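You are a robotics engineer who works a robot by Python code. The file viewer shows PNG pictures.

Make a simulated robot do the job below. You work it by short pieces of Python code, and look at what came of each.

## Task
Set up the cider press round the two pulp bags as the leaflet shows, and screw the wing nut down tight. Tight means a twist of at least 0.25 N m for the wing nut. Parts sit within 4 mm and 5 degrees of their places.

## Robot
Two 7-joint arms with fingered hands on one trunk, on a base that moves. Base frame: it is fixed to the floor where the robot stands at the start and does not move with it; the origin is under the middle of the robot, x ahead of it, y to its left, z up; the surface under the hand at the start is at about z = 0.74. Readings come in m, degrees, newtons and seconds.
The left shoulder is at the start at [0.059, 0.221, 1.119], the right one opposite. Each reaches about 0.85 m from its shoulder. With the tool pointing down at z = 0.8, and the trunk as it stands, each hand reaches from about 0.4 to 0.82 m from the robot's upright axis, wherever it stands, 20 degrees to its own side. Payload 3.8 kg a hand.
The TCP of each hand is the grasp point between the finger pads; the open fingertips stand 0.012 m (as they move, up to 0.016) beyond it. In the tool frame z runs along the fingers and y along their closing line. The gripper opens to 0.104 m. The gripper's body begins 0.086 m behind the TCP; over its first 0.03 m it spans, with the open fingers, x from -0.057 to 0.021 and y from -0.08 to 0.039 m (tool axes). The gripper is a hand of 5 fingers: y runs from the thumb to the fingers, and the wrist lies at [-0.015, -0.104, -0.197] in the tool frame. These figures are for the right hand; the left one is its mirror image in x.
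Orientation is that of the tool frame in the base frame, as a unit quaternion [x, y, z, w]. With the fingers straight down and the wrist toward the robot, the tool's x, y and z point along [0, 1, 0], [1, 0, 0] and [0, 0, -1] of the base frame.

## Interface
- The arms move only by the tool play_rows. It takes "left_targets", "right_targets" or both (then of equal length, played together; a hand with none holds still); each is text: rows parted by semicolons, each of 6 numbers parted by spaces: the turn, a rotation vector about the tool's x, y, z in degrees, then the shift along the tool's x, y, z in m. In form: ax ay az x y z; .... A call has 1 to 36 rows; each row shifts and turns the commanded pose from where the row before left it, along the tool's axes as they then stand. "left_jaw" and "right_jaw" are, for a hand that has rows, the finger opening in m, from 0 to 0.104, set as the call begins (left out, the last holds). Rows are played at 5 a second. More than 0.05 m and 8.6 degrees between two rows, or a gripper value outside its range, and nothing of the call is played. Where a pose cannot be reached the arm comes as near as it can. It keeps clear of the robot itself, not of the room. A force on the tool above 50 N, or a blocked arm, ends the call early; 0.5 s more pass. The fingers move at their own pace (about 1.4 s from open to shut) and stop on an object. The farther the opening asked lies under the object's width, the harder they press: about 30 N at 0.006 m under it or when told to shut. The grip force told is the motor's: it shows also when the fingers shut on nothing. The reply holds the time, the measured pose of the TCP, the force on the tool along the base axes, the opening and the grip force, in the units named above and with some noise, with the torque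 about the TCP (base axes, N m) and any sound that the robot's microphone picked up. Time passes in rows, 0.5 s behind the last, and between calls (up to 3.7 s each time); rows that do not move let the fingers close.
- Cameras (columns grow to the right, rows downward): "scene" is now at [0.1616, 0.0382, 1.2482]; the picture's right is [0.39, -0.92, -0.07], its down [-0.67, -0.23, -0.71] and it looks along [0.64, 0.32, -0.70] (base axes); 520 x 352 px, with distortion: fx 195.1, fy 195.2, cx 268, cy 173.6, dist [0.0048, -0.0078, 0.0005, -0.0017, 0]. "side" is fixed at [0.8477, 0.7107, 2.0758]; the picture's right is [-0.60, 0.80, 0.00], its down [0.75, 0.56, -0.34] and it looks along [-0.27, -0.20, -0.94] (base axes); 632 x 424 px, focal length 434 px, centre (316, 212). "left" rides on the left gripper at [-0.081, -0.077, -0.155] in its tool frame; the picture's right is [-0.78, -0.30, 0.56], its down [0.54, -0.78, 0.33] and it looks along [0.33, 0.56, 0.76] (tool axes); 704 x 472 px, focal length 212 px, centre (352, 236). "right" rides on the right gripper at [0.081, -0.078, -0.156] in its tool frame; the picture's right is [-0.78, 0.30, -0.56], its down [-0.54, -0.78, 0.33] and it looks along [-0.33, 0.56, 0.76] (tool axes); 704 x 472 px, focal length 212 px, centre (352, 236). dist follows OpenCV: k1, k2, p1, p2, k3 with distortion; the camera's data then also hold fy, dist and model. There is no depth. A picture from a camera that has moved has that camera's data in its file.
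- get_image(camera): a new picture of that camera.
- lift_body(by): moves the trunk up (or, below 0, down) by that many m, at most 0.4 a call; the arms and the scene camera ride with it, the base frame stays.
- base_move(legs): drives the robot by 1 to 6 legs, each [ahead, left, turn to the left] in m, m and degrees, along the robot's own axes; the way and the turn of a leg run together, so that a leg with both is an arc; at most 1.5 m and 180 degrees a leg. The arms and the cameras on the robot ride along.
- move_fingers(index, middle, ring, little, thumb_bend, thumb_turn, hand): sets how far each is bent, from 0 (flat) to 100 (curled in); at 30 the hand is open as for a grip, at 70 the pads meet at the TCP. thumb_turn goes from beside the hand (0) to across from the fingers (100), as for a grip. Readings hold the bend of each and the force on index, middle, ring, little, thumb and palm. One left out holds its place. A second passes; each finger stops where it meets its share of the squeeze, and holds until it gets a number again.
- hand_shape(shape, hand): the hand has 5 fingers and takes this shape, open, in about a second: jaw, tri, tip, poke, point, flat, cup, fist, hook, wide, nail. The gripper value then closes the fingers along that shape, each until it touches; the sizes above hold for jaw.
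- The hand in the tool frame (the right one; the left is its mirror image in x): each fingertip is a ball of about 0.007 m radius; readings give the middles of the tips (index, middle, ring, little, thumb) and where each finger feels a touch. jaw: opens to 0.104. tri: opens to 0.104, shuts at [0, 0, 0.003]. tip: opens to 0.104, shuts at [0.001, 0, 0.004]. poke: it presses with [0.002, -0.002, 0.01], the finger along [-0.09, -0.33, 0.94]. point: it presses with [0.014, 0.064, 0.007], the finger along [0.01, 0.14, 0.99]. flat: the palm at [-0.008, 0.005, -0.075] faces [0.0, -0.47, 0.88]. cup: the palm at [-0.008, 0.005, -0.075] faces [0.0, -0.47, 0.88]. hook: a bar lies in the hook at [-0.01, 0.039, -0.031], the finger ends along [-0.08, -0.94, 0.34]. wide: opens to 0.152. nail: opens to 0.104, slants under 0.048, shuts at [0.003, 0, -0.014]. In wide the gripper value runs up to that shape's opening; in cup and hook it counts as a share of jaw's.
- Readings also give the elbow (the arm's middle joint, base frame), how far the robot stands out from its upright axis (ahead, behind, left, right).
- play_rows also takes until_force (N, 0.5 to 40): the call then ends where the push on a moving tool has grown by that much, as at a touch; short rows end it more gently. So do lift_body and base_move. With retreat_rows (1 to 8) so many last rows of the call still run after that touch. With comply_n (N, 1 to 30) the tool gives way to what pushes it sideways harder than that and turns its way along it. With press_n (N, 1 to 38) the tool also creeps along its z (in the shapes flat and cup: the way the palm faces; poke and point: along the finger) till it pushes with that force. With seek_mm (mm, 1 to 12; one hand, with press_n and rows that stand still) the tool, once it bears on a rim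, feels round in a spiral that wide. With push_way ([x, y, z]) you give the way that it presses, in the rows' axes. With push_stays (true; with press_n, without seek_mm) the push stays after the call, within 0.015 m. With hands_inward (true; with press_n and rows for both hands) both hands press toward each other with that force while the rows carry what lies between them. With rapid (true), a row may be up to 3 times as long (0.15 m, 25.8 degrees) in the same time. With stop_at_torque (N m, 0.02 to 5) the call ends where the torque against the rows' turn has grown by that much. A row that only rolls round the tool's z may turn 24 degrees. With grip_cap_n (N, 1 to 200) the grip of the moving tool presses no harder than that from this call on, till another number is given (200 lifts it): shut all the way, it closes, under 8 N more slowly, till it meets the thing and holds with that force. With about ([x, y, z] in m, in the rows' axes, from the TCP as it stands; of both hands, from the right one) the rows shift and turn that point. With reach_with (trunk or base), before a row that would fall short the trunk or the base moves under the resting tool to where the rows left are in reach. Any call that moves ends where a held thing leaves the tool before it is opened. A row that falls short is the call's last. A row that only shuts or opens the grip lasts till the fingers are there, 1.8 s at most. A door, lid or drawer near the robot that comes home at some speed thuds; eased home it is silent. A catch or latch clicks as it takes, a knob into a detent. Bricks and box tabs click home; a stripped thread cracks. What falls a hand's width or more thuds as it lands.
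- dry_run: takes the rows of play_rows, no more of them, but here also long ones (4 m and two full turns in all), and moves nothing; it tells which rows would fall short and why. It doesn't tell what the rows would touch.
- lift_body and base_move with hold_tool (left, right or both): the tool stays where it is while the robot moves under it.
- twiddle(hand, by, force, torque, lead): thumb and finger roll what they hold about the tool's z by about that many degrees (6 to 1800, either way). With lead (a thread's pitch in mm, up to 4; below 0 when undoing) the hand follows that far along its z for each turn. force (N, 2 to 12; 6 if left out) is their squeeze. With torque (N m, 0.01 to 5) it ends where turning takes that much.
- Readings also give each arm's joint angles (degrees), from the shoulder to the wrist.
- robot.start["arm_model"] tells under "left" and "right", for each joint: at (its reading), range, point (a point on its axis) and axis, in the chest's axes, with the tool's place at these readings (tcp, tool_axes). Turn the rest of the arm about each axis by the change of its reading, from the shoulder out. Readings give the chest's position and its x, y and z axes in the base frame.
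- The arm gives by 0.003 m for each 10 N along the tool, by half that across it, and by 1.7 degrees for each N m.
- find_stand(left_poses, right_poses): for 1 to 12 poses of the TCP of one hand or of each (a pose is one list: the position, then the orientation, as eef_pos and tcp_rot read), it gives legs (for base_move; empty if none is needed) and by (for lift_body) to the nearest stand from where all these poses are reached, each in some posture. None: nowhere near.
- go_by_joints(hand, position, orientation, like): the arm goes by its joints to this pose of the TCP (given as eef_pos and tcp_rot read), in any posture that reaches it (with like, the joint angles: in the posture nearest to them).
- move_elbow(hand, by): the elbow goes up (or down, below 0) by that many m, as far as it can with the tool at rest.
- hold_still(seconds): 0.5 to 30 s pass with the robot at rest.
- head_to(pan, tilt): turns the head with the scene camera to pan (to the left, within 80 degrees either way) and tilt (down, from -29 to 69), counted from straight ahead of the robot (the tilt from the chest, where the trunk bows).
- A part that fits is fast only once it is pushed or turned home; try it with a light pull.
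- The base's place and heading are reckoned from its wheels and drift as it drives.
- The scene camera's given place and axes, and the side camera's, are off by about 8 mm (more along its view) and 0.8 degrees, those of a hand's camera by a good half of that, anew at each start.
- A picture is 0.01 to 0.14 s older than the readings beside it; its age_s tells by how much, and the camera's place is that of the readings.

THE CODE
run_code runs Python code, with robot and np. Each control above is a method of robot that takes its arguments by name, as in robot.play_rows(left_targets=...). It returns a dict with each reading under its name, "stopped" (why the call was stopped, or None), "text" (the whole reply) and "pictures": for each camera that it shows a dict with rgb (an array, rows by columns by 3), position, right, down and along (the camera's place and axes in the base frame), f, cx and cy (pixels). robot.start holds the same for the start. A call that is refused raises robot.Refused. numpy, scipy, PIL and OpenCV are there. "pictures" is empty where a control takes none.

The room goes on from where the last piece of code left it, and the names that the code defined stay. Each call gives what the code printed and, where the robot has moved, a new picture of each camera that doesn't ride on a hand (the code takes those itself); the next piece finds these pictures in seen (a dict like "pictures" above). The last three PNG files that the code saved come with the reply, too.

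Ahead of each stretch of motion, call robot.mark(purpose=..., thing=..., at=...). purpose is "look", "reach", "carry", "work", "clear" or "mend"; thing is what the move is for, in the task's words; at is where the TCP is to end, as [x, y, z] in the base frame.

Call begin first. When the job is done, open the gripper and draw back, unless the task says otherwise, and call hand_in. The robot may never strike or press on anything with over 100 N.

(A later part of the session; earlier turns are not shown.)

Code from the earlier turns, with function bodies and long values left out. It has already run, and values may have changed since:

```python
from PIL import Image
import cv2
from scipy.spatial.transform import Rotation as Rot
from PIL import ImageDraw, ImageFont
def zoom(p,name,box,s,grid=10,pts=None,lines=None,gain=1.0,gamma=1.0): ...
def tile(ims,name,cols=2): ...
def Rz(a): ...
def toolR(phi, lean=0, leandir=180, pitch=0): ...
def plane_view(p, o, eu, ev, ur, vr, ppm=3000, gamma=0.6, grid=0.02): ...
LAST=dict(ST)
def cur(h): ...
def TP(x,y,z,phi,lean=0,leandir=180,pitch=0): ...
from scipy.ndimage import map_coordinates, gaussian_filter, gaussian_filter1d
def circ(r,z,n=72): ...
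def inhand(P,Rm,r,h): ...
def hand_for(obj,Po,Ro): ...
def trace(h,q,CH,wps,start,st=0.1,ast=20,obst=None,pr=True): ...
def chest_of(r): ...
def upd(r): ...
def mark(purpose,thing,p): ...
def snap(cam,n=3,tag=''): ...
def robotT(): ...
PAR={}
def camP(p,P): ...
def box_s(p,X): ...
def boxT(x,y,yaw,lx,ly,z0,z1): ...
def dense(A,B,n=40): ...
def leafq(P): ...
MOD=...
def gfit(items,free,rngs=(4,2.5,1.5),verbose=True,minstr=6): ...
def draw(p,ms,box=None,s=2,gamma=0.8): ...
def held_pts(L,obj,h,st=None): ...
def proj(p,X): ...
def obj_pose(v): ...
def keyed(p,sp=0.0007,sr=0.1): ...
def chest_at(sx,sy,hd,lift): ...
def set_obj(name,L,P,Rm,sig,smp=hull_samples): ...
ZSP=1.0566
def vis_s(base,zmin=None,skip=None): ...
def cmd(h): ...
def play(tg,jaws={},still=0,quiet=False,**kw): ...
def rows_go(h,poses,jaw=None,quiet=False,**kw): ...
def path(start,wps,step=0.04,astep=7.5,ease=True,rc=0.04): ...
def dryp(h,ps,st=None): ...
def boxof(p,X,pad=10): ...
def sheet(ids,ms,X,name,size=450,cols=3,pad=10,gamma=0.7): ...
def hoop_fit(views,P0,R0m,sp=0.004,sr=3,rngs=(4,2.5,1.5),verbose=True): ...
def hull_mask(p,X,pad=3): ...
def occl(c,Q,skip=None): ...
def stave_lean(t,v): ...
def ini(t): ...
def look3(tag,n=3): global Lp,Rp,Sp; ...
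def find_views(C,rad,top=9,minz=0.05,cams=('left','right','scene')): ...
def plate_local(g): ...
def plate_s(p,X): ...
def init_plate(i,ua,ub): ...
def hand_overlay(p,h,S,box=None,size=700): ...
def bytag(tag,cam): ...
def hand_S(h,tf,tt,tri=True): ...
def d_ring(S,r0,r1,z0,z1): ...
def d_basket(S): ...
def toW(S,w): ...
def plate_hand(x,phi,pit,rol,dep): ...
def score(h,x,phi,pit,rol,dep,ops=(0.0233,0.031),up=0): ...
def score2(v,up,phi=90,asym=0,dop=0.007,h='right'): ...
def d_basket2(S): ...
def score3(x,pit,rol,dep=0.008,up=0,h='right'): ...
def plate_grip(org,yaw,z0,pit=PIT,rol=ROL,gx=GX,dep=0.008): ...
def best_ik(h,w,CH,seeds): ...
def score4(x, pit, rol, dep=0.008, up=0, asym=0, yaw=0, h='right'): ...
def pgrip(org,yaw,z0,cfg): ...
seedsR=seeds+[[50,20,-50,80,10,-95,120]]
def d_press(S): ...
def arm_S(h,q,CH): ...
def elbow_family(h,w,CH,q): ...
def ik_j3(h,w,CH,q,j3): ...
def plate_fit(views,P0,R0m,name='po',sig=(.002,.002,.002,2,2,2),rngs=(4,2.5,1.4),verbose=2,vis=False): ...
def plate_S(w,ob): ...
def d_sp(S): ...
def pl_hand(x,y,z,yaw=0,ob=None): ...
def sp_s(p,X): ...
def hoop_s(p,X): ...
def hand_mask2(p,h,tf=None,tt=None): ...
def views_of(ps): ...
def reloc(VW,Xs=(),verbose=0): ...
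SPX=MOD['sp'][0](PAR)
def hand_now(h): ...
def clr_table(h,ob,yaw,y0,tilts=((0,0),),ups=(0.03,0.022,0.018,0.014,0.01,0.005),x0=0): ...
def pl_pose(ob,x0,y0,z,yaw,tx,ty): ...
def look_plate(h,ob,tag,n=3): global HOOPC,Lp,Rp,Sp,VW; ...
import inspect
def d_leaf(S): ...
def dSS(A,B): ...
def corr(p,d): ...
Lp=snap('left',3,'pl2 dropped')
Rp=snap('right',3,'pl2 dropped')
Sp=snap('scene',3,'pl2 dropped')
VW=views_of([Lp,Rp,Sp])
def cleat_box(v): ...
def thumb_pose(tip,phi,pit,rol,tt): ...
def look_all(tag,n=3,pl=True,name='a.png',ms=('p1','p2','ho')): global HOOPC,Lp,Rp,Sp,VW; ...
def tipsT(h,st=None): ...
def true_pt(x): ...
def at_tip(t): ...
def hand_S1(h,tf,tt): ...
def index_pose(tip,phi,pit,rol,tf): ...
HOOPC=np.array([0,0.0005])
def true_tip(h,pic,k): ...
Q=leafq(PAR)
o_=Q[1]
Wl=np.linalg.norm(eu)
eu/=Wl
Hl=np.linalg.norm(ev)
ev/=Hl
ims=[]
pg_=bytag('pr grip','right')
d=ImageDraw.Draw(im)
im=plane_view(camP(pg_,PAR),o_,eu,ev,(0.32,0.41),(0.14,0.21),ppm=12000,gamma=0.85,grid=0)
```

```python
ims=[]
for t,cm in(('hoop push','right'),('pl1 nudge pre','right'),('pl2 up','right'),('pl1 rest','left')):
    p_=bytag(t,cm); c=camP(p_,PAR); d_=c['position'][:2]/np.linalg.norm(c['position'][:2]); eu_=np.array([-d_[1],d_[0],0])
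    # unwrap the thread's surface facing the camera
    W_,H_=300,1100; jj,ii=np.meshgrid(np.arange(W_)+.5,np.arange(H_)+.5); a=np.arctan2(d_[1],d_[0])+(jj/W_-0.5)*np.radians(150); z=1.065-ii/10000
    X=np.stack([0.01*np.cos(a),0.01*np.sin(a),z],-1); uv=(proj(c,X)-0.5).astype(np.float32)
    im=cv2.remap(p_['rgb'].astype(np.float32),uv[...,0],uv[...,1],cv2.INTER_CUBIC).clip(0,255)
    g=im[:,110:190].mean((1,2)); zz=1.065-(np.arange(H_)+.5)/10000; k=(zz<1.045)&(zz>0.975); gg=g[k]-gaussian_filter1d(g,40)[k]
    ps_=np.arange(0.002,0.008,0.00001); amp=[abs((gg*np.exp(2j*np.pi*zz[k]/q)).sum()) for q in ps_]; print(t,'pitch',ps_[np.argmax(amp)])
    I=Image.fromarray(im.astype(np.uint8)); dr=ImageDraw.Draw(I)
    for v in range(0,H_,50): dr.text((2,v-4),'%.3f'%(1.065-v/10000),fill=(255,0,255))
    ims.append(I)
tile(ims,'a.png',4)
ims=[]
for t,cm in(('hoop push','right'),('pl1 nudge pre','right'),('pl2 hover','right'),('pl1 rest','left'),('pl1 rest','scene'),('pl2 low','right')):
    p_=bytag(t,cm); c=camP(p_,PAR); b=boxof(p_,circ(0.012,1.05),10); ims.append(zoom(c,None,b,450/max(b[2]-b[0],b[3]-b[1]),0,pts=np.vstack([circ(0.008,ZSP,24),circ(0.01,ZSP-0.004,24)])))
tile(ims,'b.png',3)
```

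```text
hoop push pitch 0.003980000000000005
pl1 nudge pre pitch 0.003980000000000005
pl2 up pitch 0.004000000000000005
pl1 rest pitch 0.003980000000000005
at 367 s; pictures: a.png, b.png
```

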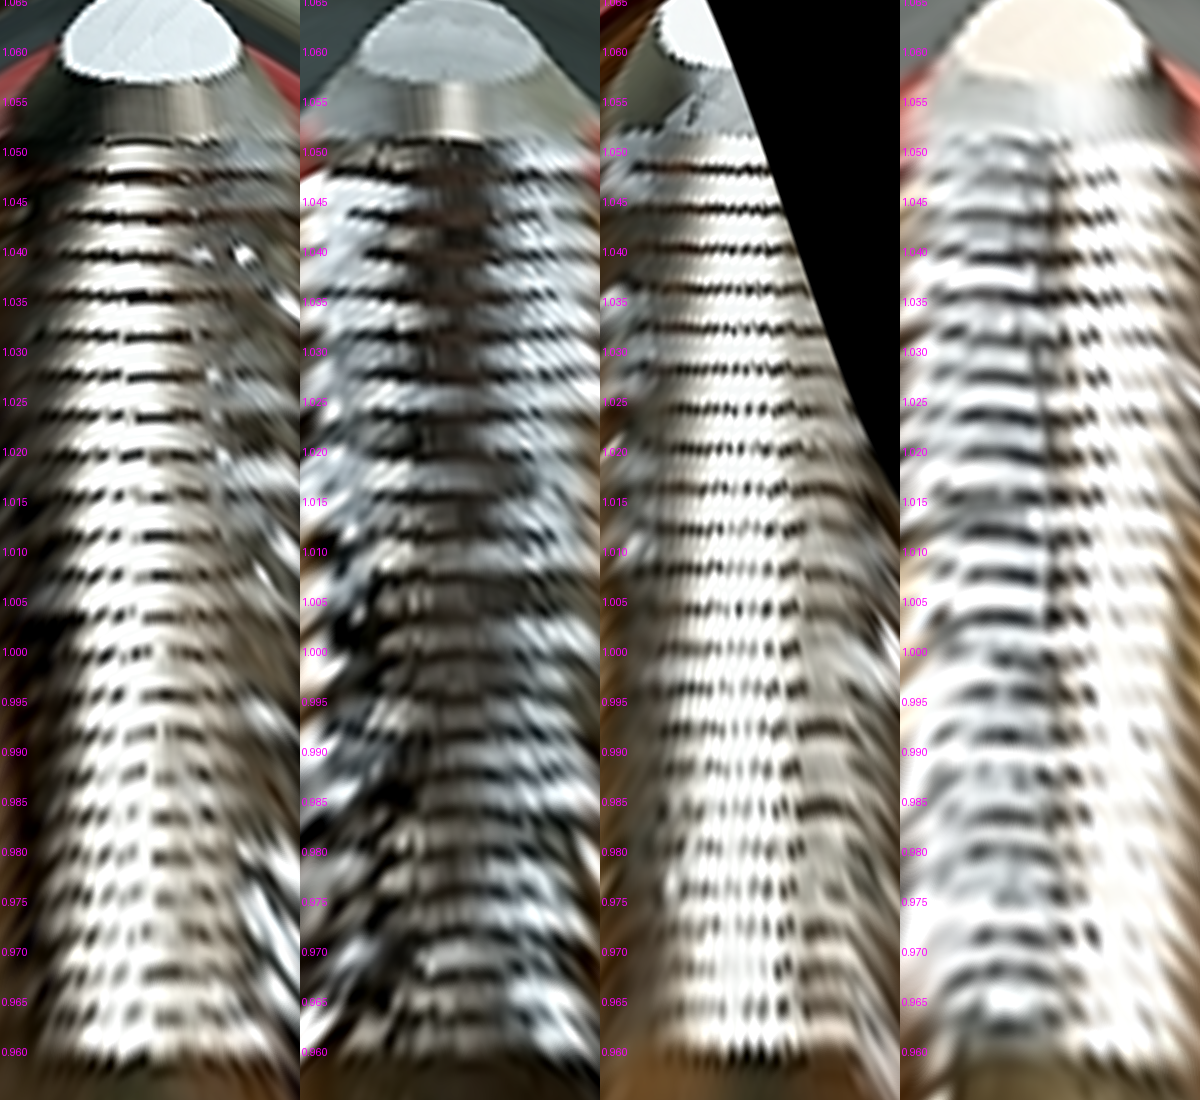

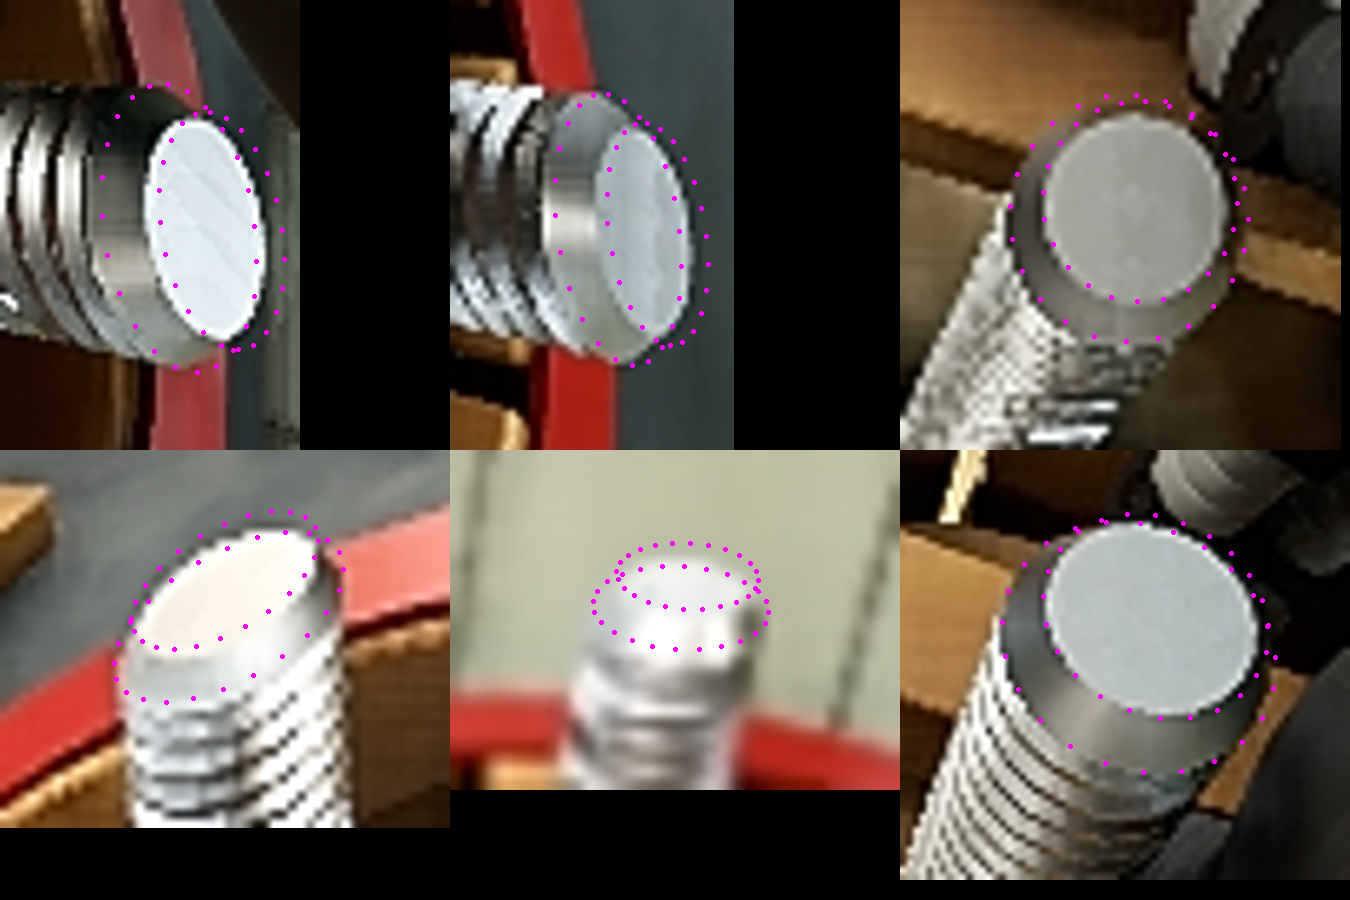

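```python
ZSP=1.0555
BLK=boxT(0,0,0,0.0338,0.1294,0,0.0426)   # origin: middle of the underside
ZC=0.9575
def bgrip(org,yaw,gy,rol=0,pit=0,dep=0.009):
    R=toolR(yaw)@Rot.from_euler('xy',[-pit,rol],degrees=True).as_matrix()
    return np.array(org)+Rz(yaw)@[0,gy,0.0426-dep]-R@[0,0,0.0035],R
CH=chest_of(LAST)
for X in(-0.0305,0.0305):
  for gy in(-0.027,-0.03):
    for rol in(0,4,8):
        w=bgrip((X,0,ZC),0,gy,rol); out=[]
        for op in(0.0338,0.046):
            S=toW(hand_S('right',op/2+0.006,op/2+0.007,False),w); out.append('sp %.1f bask %.1f'%(d_sp(S)*1e3,d_basket2(S)*1e3))
        print(X,gy,rol,w[1][:,2].round(2),out,best_ik('right',w,CH,seedsR))
wA=bgrip((PAR['A'][0],PAR['A'][1],0.7397),PAR['A'][2],-0.028,4); wB=bgrip((PAR['B'][0],PAR['B'][1],0.7397),PAR['B'][2],-0.028,4)
rb=robotT()
for lift in(-0.035,0.0,0.05):
    CHl=chest_at(*rb,lift)
    for w in(wA,wB):
        b=best_ik('right',w,CHl,seedsR); q=np.radians(b[1]); S=toW(hand_S('right',0.035,0.035,False),w)
        print(lift,b,'arm-press %.3f hand-press %.3f leaf %.3f %.3f'%(d_press(arm_S('right',q,CHl)).min(),d_press(S).min(),d_leaf(S),d_leaf(arm_S('right',q,CHl))))
```

```text
-0.0305 -0.027 0 [ 0.  0. -1.] ['sp 1.9 bask 17.4', 'sp 1.9 bask 12.8'] (np.float64(22.51819992440522), array([119.,  28., -84., 120.,  72., -92.,  86.]))
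-0.0305 -0.027 4 [ 0.    0.07 -1.  ] ['sp 3.9 bask 17.4', 'sp 3.9 bask 12.7'] (np.float64(22.09137662046273), array([115.,  31., -80., 122.,  70., -92.,  86.]))
-0.0305 -0.027 8 [ 0.    0.14 -0.99] ['sp 5.0 bask 16.0', 'sp 3.9 bask 12.7'] (np.float64(20.40945412736898), array([108.,  32., -75., 124.,  67., -93.,  86.]))
-0.0305 -0.03 0 [ 0.  0. -1.] ['sp 4.8 bask 16.1', 'sp 4.9 bask 11.6'] (np.float64(22.494060095340306), array([119.,  29., -84., 121.,  72., -93.,  86.]))
-0.0305 -0.03 4 [ 0.    0.07 -1.  ] ['sp 6.9 bask 16.1', 'sp 6.9 bask 11.6'] (np.float64(21.75585378535224), array([114.,  31., -80., 122.,  70., -92.,  86.]))
-0.0305 -0.03 8 [ 0.    0.14 -0.99] ['sp 8.0 bask 14.6', 'sp 6.9 bask 11.6'] (np.float64(20.096653219416613), array([108.,  33., -74., 124.,  67., -93.,  86.]))
0.0305 -0.027 0 [ 0.  0. -1.] ['sp -0.8 bask 7.1', 'sp -0.8 bask 5.3'] (np.float64(22.788235953561234), array([112.,  25., -80., 108.,  66., -92.,  76.]))
0.0305 -0.027 4 [ 0.    0.07 -1.  ] ['sp 3.8 bask 5.4', 'sp 3.8 bask 3.4'] (np.float64(23.982250079488868), array([109.,  27., -77., 110.,  65., -91.,  77.]))
0.0305 -0.027 8 [ 0.    0.14 -0.99] ['sp 8.4 bask 3.9', 'sp 8.5 bask 1.5'] (np.float64(25.25643257456379), array([105.,  29., -74., 112.,  64., -90.,  77.]))
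0.0305 -0.03 0 [ 0.  0. -1.] ['sp 2.1 bask 6.0', 'sp 2.1 bask 4.9'] (np.float64(22.7969406527119), array([112.,  26., -80., 109.,  66., -92.,  76.]))
0.0305 -0.03 4 [ 0.    0.07 -1.  ] ['sp 6.8 bask 4.2', 'sp 6.7 bask 2.9'] (np.float64(23.999058222702413), array([108.,  28., -77., 110.,  65., -91.,  76.]))
0.0305 -0.03 8 [ 0.    0.14 -0.99] ['sp 11.4 bask 2.5', 'sp 11.4 bask 0.9'] (np.float64(25.294468809243273), array([105.,  30., -73., 112.,  64., -90.,  77.]))
-0.035 (np.float64(27.784870848727273), array([ 25.,  73., -23., 116.,  55., -55.,  33.])) arm-press 0.246 hand-press 0.165 leaf 0.081 0.261
-0.035 (np.float64(37.22344772248322), array([ 79.,  21., -59.,  52.,  63., -55.,  -1.])) arm-press 0.128 hand-press 0.070 leaf 0.013 0.052
0.0 (np.float64(34.15177551528334), array([ 24.,  66., -27., 110.,  50., -53.,  31.])) arm-press 0.242 hand-press 0.165 leaf 0.081 0.262
0.0 (np.float64(22.279228010299242), array([ 76.,  14., -59.,  37.,  67., -49., -10.])) arm-press 0.117 hand-press 0.070 leaf 0.013 0.052
0.05 (np.float64(43.128241065310256), array([ 21.,  59., -30., 101.,  46., -49.,  27.])) arm-press 0.247 hand-press 0.165 leaf 0.081 0.263
0.05 (np.float64(-20.232145169774153), array([ 76.,  -2., -53.,   4.,  75., -40., -33.])) arm-press 0.083 hand-press 0.070 leaf 0.013 0.066
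at 367 s; pictures: none, as the robot has not moved
```

```python
stR=cmd('right'); qR=np.radians(LAST['right_joint angles'])
wA=bgrip((PAR['A'][0],PAR['A'][1],0.7397),PAR['A'][2],-0.0285,3); wApre=(wA[0]+[0,0,0.07],wA[1])
ps0=[(stR[0]+[0.0007,-0.002,0],stR[1]),(stR[0]+[-0.003,0.0005,0.002],stR[1])]
wps=[(stR[0]+[-0.004,0.002,0.018],stR[1],0.015),(stR[0]+[-0.004,0.0,0.062],stR[1],0.03),TP(-0.04,-0.19,1.02,75),wApre]
ps=ps0+path(ps0[-1],wps,0.04,7.8,rc=0.03)
for w in ps:
    S=toW(hand_S('right',0.04,0.041),w); print(w[0].round(3),'sp %.0f bask %.0f leaf %.0f'%(d_sp(S)*1e3,min(d_basket2(S),d_ring(S,0.0844,0.1063,0.95,0.9833).min())*1e3,d_leaf(S)*1e3))
print(dryp('right',ps+[wA])); print(trace('right',qR,CH,wps,stR,pr=False))
```

```text
[-0.093 -0.007  0.96 ] sp 18 bask 5 leaf 305
[-0.096 -0.005  0.962] sp 20 bask 3 leaf 309
[-0.097 -0.004  0.971] sp 26 bask 4 leaf 314
[-0.097 -0.004  0.994] sp 43 bask 6 leaf 325
[-0.096 -0.01   1.016] sp 48 bask 20 leaf 332
[-0.091 -0.027  1.022] sp 44 bask 24 leaf 327
[-0.084 -0.048  1.022] sp 42 bask 24 leaf 321
[-0.077 -0.069  1.021] sp 48 bask 27 leaf 319
[-0.071 -0.091  1.021] sp 61 bask 30 leaf 320
[-0.064 -0.112  1.021] sp 76 bask 29 leaf 311
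[-0.058 -0.133  1.021] sp 85 bask 29 leaf 303
[-0.051 -0.154  1.02 ] sp 99 bask 30 leaf 296
[-0.045 -0.175  1.02 ] sp 118 bask 40 leaf 282
[-0.038 -0.195  1.013] sp 135 bask 50 leaf 267
[-0.032 -0.213  0.997] sp 152 bask 61 leaf 250
[-0.027 -0.23   0.979] sp 170 bask 74 leaf 230
[-0.021 -0.247  0.961] sp 190 bask 94 leaf 208
[-0.015 -0.264  0.943] sp 211 bask 114 leaf 189
[-0.009 -0.282  0.925] sp 233 bask 137 leaf 173
[-0.004 -0.299  0.907] sp 256 bask 160 leaf 158
[ 0.002 -0.316  0.89 ] sp 257 bask 174 leaf 143
[ 0.008 -0.333  0.872] sp 257 bask 168 leaf 129
[ 0.014 -0.351  0.854] sp 258 bask 165 leaf 115
[ 0.016 -0.358  0.847] sp 259 bask 165 leaf 110
every row is in reach
(array([ 1.2924,  1.452 , -1.1516,  2.0821,  1.1458, -0.962 ,  0.6649]), np.float64(0.0), 19, np.float64(0.127))
at 367 s; pictures: scene, side
```

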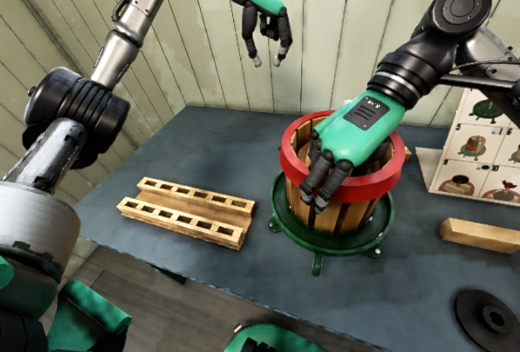

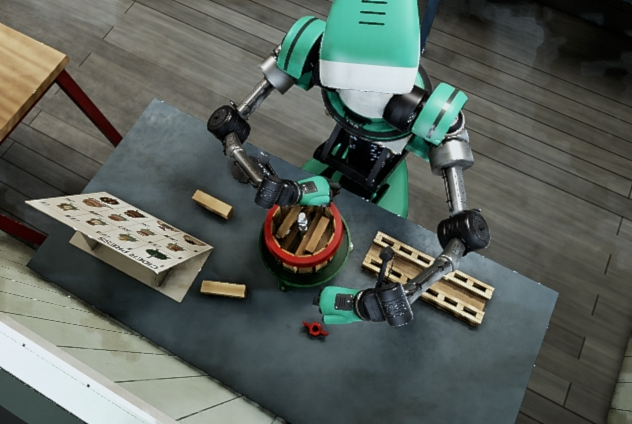

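```python
ps0=[(stR[0]+[0.0007,-0.002,0],stR[1]),(stR[0]+[-0.002,0.001,0.003],stR[1]),(stR[0]+[-0.003,0.002,0.016],stR[1]),(stR[0]+[-0.003,0.001,0.04],stR[1]),(stR[0]+[-0.002,-0.004,0.062],stR[1])]
mark('clear','half plate',ps0[-1][0])
r=rows_go('right',ps0,quiet=True)
if not r['stopped']:
    mark('reach','block',wA[0])
    r=upd(robot.hand_shape(shape='jaw',hand='right'))
    ps=path(ps0[-1],[TP(-0.04,-0.19,1.025,75),wApre],0.04,7.8,rc=0.03)
    r=rows_go('right',ps,jaw=0.056); print(r['right_fingertips'])
    look_all('A pre')
    gfit([(VW[1],['rim','tab','A','B','leaf'])],[VW[1]['key']],rngs=(3,2,1.5),verbose=2)
    print(true_tip('right',Rp,cur('right')[0]))
    sheet([Rp],['A','B','leaf','rim'],np.vstack([MOD['A'][0](PAR),MOD['B'][0](PAR)]),'b.png',size=1000,cols=1,pad=60)
```

```text
right T [ 0.0142 -0.3578  0.8468] phi -0.1 z [-0.002  0.058 -0.998] F [ 0.1  0.6 -0.4] M [ 0.03 -0.02  0.01] w 0.0561 g 0.0
   q [63.7, 83.1, -55.4, 119.6, 65.5, -55.7, 37.6] ff [0.0, 0.0, 0.1, 0.1, 0.0, 0.0] bend [49.0, 49.0, 48.0, 49.0, 48.0, 100.0] elbow [-0.389 -0.524  1.054]
t 373.9 | right joints allow a turn about the tool's z of: [140.0, -190.0]
   err mm [-1.9 -0.3  0. ] deg [ 0.35  0.15 -0.14]
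[[0.006, 0.0342, 0.0033], [-0.0114, 0.0352, 0.0042], [-0.0269, 0.0364, 0.0], [-0.0428, 0.0368, -0.0115], [0.0007, -0.0358, 0.0028]]
Traceback (most recent call last):
  File "code188", line 10, in look_all
    VW=views_of([Lp,Rp,Sp]); reloc(VW,[])
                             ~~~~~^^^^^^^
  File "code158", line 31, in reloc
    gfit([(hull_mask(q,BASK),['rim','tab','A','leaf'][:4 if AFREE else 2]+([] if AFREE else ['leaf'])),(q,['sp'])],[v['key']],rngs=(2.5,1.5),verbose=verbose)
    ~~~~^^^^^^^^^^^^^^^^^^^^^^^^^^^^^^^^^^^^^^^^^^^^^^^^^^^^^^^^^^^^^^^^^^^^^^^^^^^^^^^^^^^^^^^^^^^^^^^^^^^^^^^^^^^^^^^^^^^^^^^^^^^^^^^^^^^^^^^^^^^^^^^^^^^^^
  File "code40", line 91, in gfit
    s=least_squares(f,z,max_nfev=12); z=s.x
  File "code40", line 89, in f
    e=np.concatenate([a for o in rs(unpack(z)) for a in o])/0.35; c=max(1.0,rng/2)
      ~~~~~~~~~~~~~~^^^^^^^^^^^^^^^^^^^^^^^^^^^^^^^^^^^^^^^
ValueError: need at least one array to concatenate
at 374 s; pictures: scene, side
```

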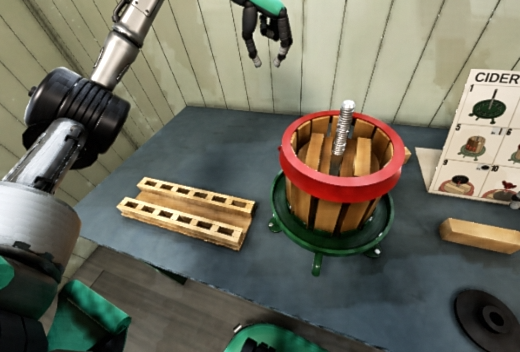

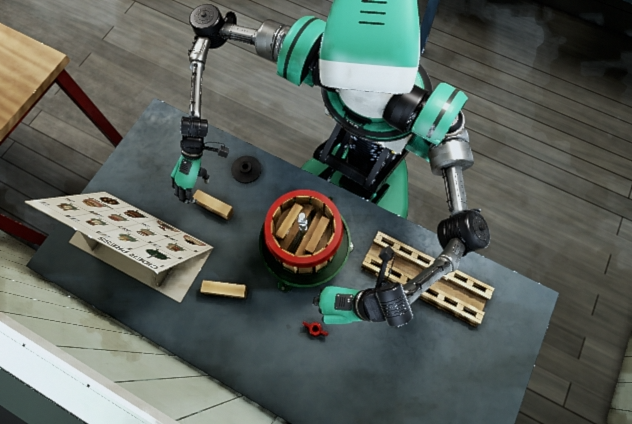

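```python
VL=[VW[0],VW[2]]; reloc(VL,[])
Ph,Rh=hoop_fit(VL,np.r_[HOOPC,0.9828],np.eye(3),sr=0.5,rngs=(3,2,1.3),verbose=True); HOOPC=Ph[:2].copy()
def refit_plates(V):
    for nm in('p1','p2'):
        P_,R_=obj_pose(PAR[nm]); yw=PAR[nm][5]; P0_=P_-Rz(yw)@[0,-0.0435,0.03]; P0_[2]=0.9187
        Pn,Rn_=plate_fit(V,P0_,Rz(yw),name=nm,sig=(.002,.002,.0007,0.5,0.5,2),rngs=(3,2,1.4),vis=True)
refit_plates(VL)
gfit([(VW[1],['tab','A','B','leaf'])],[VW[1]['key']],rngs=(4,3,2,1.5),verbose=2)
print(true_tip('right',Rp,cur('right')[0]))
draw(Rp,['A','B','leaf','tab'],None,2).save('b.png')
sheet([Lp,Sp],['p1','p2','ho'],np.vstack([circ(0.09,0.983),SPX]),'a.png',size=700,cols=2,pad=15)
```

```text
ho [ 0.0005  0.0012  0.9828 -0.0744  0.0412] sd [0.0001 0.0001 0.0001 0.081  0.0861]
  left A pre [('ho', 578, 0.23)]
  scene A pre [('ho', 292, 0.17)]
p1 [-0.0006 -0.0439  0.9484 -0.1738 -0.0272 -2.0741] sd [0.0002 0.0002 0.0003 0.3654 0.351  0.3333]
  left A pre [('p1', 276, 0.17)]
  scene A pre [('p1', 92, 0.21)]
p2 [  -0.0023    0.042     0.9484   -0.1155   -0.0621 -178.4626] sd [0.0003 0.0002 0.0003 0.1994 0.2961 0.2246]
  left A pre [('p2', 292, 0.07)]
  scene A pre [('p2', 96, 0.15)]
pic140612099113856 [-0.0007  0.0007 -0.0022 -0.0682 -0.185   0.186 ] sd [0.0004 0.0004 0.0003 0.074  0.0455 0.0324]
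  right A pre [('A', 168, 0.14), ('B', 187, 0.3), ('leaf', 206, 0.06)]
(array([ 0.0142, -0.3578,  0.8468]), array([ 0.0118, -0.3565,  0.8475]))
at 374 s; pictures: b.png, a.png
```

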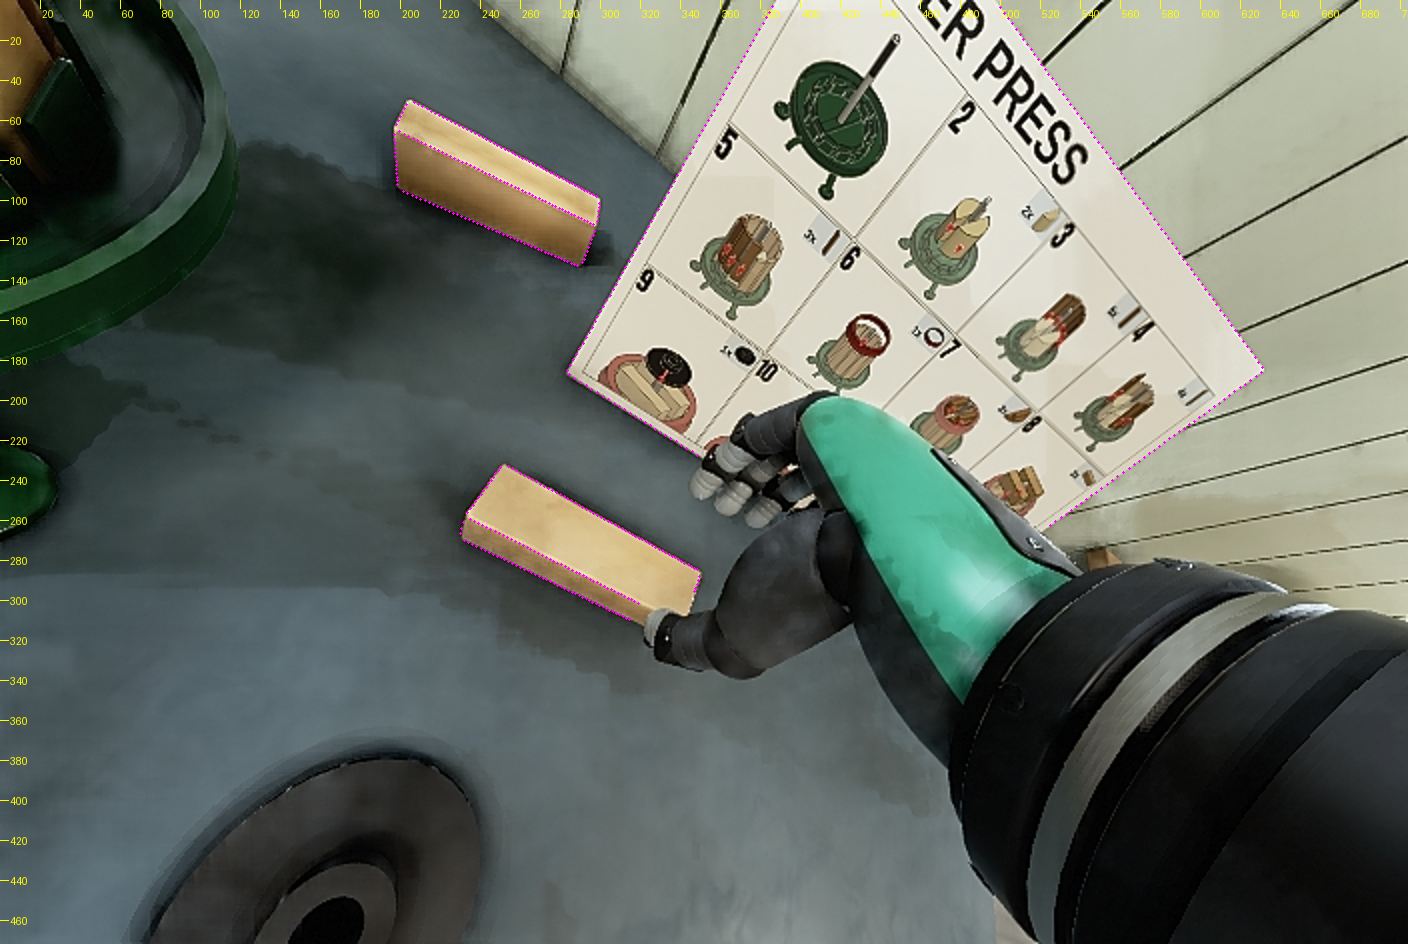

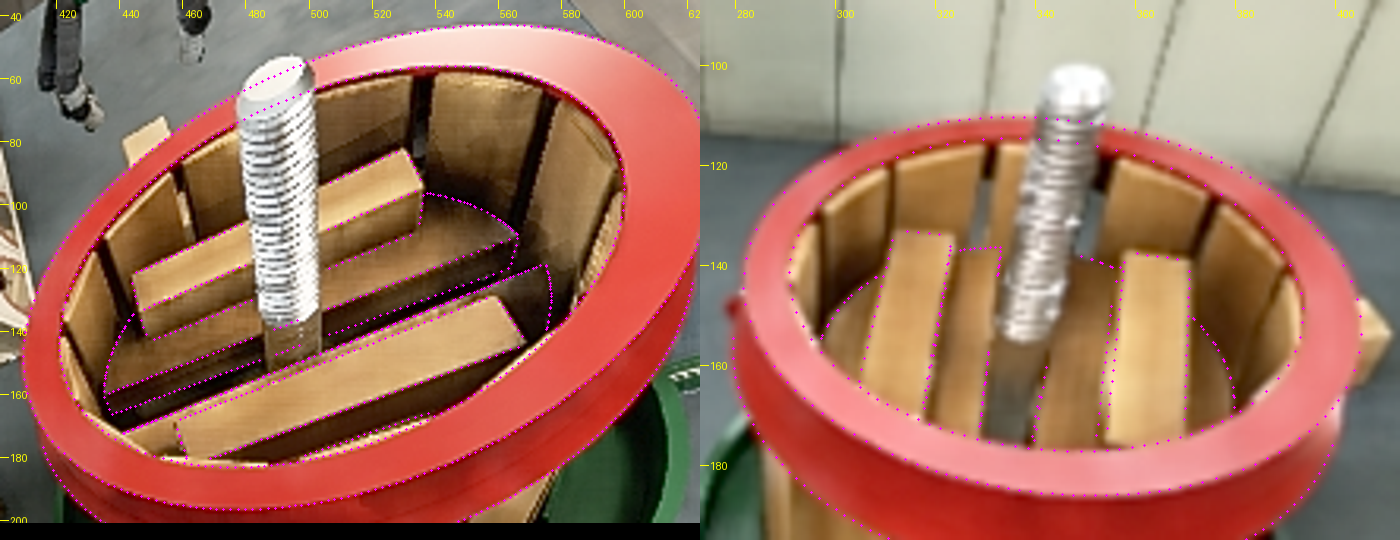

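```python
DT=np.array([-0.002,0.001,0.0005])   # true minus reading here
wg2=(wA[0]-DT+[0.0008,0,0],wA[1])
ps=path(cmd('right'),[((wg2[0]+[0,0,0.014]),wg2[1],0.025),(wg2[0],wg2[1],0.01)],0.025,7.5,rc=0.005)
r=rows_go('right',ps)
if not r['stopped'] and abs(r['right_contact_force'][2])<2.5:
    r=play({'right':[wg2]},{'right':0.0},grip_cap_n=20)
    print(r['right_fingertips'],r.get('right_touch'))
    Rp=snap('right',3,'A grip'); VW=views_of([Rp])
    gfit([(VW[0],['tab','B','leaf'])],[VW[0]['key']],rngs=(3,2,1.5),verbose=2)
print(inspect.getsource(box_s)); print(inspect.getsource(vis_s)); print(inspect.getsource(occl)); print(MOD['A'][1])
```

```text
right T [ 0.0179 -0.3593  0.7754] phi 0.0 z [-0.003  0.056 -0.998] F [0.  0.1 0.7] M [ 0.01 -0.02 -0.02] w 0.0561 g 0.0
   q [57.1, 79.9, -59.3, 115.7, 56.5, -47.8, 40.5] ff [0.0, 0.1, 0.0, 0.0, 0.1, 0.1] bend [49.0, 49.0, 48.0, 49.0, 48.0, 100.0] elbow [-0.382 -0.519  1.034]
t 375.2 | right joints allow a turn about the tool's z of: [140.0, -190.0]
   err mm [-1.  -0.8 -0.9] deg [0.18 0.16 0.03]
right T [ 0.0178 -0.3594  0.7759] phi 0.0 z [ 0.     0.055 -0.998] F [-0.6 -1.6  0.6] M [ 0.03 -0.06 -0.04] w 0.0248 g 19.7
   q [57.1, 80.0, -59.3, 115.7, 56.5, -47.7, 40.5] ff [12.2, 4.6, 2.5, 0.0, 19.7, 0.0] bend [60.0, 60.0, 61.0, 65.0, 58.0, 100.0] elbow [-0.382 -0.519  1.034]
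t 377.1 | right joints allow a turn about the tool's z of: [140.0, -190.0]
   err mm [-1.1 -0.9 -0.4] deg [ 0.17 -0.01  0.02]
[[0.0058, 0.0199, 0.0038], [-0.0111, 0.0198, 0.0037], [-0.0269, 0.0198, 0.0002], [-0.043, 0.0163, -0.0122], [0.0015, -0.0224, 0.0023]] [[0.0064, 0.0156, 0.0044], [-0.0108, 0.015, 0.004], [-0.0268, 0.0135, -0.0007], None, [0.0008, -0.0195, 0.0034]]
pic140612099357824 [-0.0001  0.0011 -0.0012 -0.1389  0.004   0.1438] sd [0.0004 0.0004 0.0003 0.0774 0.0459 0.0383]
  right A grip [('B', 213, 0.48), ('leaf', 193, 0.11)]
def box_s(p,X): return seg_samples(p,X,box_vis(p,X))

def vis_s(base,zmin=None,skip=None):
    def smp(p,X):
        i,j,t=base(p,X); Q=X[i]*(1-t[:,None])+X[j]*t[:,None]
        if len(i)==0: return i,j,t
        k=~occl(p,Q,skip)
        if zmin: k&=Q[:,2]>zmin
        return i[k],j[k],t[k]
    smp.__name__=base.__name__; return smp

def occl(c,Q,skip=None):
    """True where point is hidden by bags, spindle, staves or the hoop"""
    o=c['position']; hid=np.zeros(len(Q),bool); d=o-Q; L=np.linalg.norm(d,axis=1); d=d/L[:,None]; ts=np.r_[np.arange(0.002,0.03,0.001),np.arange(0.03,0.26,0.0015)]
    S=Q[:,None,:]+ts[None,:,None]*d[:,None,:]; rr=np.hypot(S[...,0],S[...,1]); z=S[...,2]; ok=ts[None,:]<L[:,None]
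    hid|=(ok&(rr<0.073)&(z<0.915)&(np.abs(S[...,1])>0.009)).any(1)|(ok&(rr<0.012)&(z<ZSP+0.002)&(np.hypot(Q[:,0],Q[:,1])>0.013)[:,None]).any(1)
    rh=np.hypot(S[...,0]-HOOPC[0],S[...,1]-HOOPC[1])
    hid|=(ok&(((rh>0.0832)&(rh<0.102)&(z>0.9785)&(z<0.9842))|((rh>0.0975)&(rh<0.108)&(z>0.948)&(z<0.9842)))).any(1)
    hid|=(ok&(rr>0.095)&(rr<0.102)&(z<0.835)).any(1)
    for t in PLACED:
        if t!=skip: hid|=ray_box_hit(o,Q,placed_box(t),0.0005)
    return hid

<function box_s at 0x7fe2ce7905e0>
at 377 s; pictures: scene, side
```

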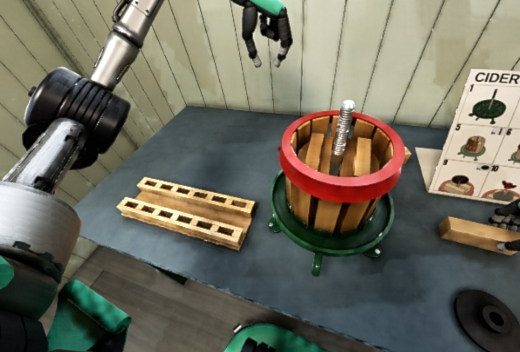

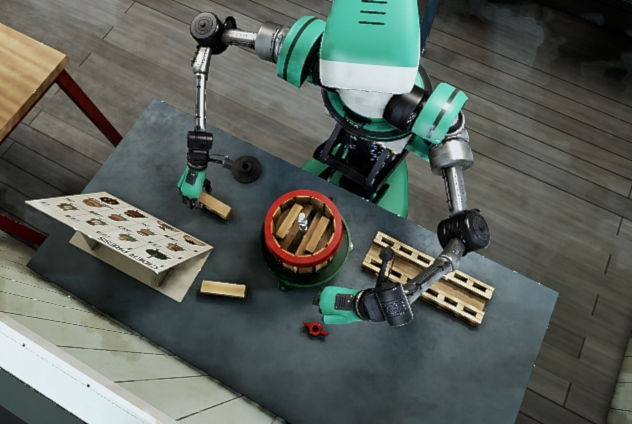

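```python
AFREE=False
def block_fit(views,P0,R0m,name='bo',sig=(.002,.002,.002,2,2,2),rngs=(4,2.5,1.4),verbose=2,vis=True):
    c0=np.array([0,0,0.0213]); set_obj(name,BLK-c0,P0+R0m@c0,R0m,list(sig),vis_s(box_s) if vis else box_s)
    gfit([(v,[name]) for v in views],[name],rngs=rngs,verbose=verbose); P_,R_=obj_pose(PAR[name]); return P_-R_@c0,R_
P,Rm=block_fit(VW,np.array([PAR['A'][0],PAR['A'][1],0.7397]),Rz(0),vis=False,sig=(.003,.002,.0005,1,1,3)); print(P)
a_,b_=true_tip('right',Rp,cur('right')[0]); obA=inhand(P-(b_-a_),Rm,LAST,'right'); print(obA[0])
def blk_hand(ob,x,y,z,yaw=0,tx=0,ty=0): return hand_for(ob,np.array([x,y,z]),Rot.from_rotvec(np.radians([tx,ty,0])).as_matrix()@Rz(yaw))
def blk_S(w,ob):
    Q=np.vstack([dense(BLK[i],BLK[j],25) for i in range(8) for j in range(i+1,8) if (np.abs(BLK[i]-BLK[j])>1e-6).sum()==1]); return np.c_[(Q@ob[1].T+ob[0])@w[1].T+w[0],np.zeros(len(Q))]
stR=cmd('right')
mark('carry','block',blk_hand(obA,-0.0305,0,ZC)[0])
r=rows_go('right',[(stR[0]+[0,0,0.007],stR[1]),(stR[0]+[0,0,0.022],stR[1]),(stR[0]+[0,0.002,0.045],stR[1])])
Rp=snap('right',2,'A up'); VW=views_of([Rp]); p,R=cur('right')
P,Rm=block_fit(VW,p+R@obA[0],R@obA[1],vis=False,sig=(.002,.002,.003,4,3,2),rngs=(6,4,2.5,1.4)); ob3=inhand(P,Rm,LAST,'right')
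print(obA[0],ob3[0],Rot.from_matrix(obA[1].T@ob3[1]).as_rotvec(degrees=True))
sheet([Rp],['bo'],MOD['bo'][0](PAR),'b.png',size=800,cols=1,pad=40)
```

```text
bo [ 0.0171 -0.3284  0.7609 -0.4199  0.5034 -3.2055] sd [0.0002 0.0002 0.0004 0.6814 0.2349 0.3267]
  right A grip [('bo', 163, 0.11)]
[ 0.0169 -0.3286  0.7396]
[0.0291 0.0011 0.0384]
right T [ 0.0168 -0.3574  0.8208] phi 0.0 z [ 0.001  0.054 -0.999] F [-0.9  0.1 -0.5] M [-0.06  0.01  0.01] w 0.0244 g 19.8
   q [60.3, 81.7, -55.9, 118.4, 61.7, -53.1, 38.7] ff [11.6, 5.0, 3.4, 0.0, 20.0, 0.0] bend [60.0, 60.0, 61.0, 65.0, 58.0, 100.0] elbow [-0.385 -0.523  1.045]
t 378.1 | right joints allow a turn about the tool's z of: [140.0, -190.0]
   err mm [-2.1 -0.9 -0.5] deg [ 0.08 -0.08  0.02]
bo [ 0.0172 -0.3264  0.8027 -3.341   1.3382 -2.4796] sd [0.0003 0.0002 0.0008 0.8111 0.2397 0.361 ]
  right A up [('bo', 162, 0.08)]
[0.0291 0.0011 0.0384] [ 0.0277 -0.0002  0.0409] [-2.8756  0.7675  0.7219]
at 378 s; pictures: scene, side, b.png
```

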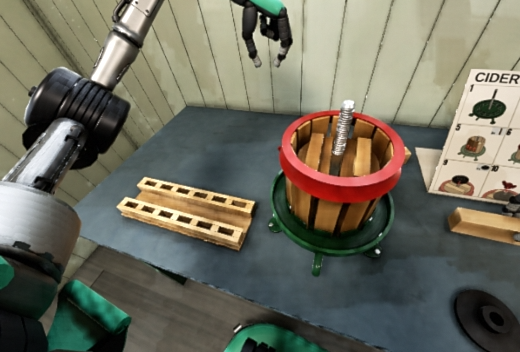

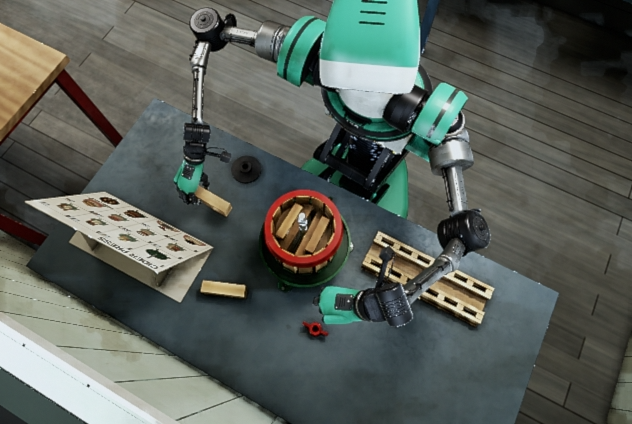

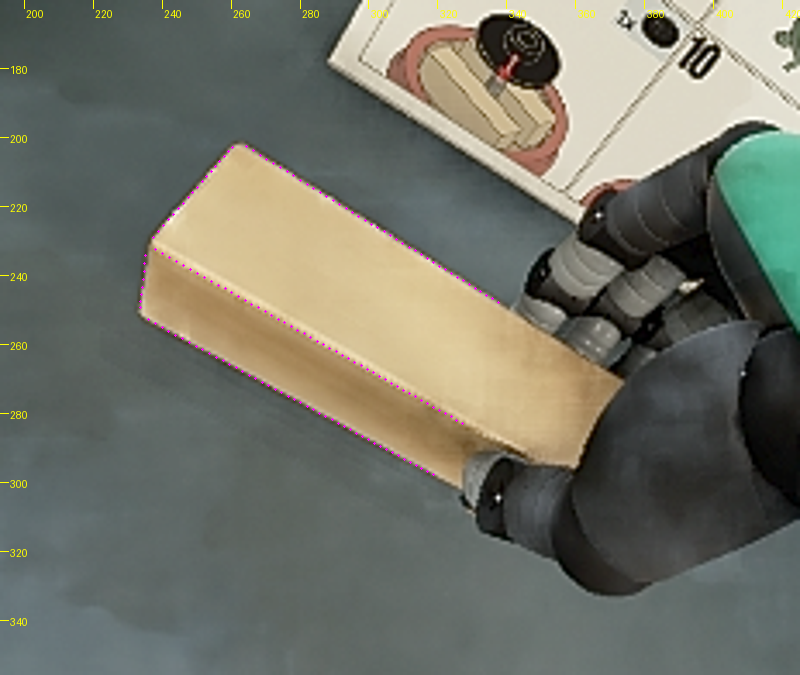

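```python
obA=ob3; stR=cmd('right'); tfR,ttR=hand_now('right'); qR=np.radians(LAST['right_joint angles']); CH=chest_of(LAST)
whov=blk_hand(obA,-0.034,-0.001,0.993)
wps=[(stR[0]+[-0.005,0.01,0.05],stR[1]),blk_hand(obA,-0.03,-0.2,1.012),blk_hand(obA,-0.04,-0.03,1.012),whov+(0.02,)]
ps=path(stR,wps,0.04,7.5,rc=0.03)
cl=[(round(d_press(toW(hand_S('right',tfR,ttR,False),w)).min()*1e3),round(d_press(blk_S(w,obA)).min()*1e3)) for w in ps]; print(cl)
d=dryp('right',ps); print(d,trace('right',qR,CH,wps,stR,pr=False))
def look_block(h,ob,tag,n=3,extra=()):
    global Lp,Rp,Sp,VW,HOOPC
    Lp=snap('left',n,tag); Rp=snap('right',n,tag); Sp=snap('scene',n,tag); p,R=cur(h)
    VW=views_of([Lp,Rp,Sp]); Xp=held_pts(BLK,ob,h); reloc(VW,[Xp]+list(extra))
    Vh=[]
    for v in VW:
        for X in [Xp]+list(extra): v=hull_mask(v,X,2)
        Vh.append(v)
    Ph,Rh=hoop_fit(Vh,np.r_[HOOPC,0.9828],np.eye(3),sr=0.5,rngs=(3,2,1.3),verbose=False); HOOPC=Ph[:2].copy()
    P,Rm=block_fit(VW,p+R@ob[0],R@ob[1],rngs=(4,3,2,1.4)); print('hoop',Ph,'block underside',P)
    sheet([Lp,Rp,Sp],['bo','sp'],np.vstack([circ(0.09,0.983),SPX]),'a.png',size=700,cols=2,pad=15)
    return P,Rm
if 'every row' in d and min(min(c) for c in cl)>=5:
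    r=rows_go('right',ps)
    P,Rm=look_block('right',obA,'A hover')
```

```text
[(159, 115), (159, 104), (162, 94), (171, 95), (158, 75), (139, 55), (125, 36), (102, 28), (74, 28), (58, 23), (55, 11), (34, 11), (16, 8), (9, 7)]
every row is in reach (array([ 2.163 ,  0.6082, -1.4519,  2.1363,  1.3539, -1.4872,  1.4704]), np.float64(0.0), 16, np.float64(0.229))
right T [-0.0338 -0.0333  1.0295] phi 2.2 z [ 0.015  0.115 -0.993] F [ 0.7  0.9 -1.1] M [-0.09  0.03 -0.03] w 0.0241 g 20.3
   q [103.9, 30.0, -64.4, 122.5, 66.8, -100.6, 79.5] ff [11.5, 4.9, 3.2, 0.0, 19.7, 0.0] bend [60.0, 60.0, 61.0, 65.0, 58.0, 100.0] elbow [-0.166 -0.378  1.096]
t 381.4 | right joints allow a turn about the tool's z of: [130.0, -220.0]
   err mm [-0.5 -0.3 -1.1] deg [ 0.13  0.29 -0.2 ]
bo [-0.0353 -0.0025  1.0158 -0.1504  0.0187  0.2953] sd [0.0001 0.0001 0.0001 0.139  0.2009 0.1147]
  left A hover [('bo', 205, 0.37)]
  right A hover [('bo', 161, 0.16)]
  scene A hover []
hoop [0.0007 0.0014 0.983 ] block underside [-0.0353 -0.0026  0.9945]
at 381 s; pictures: scene, side, a.png
```

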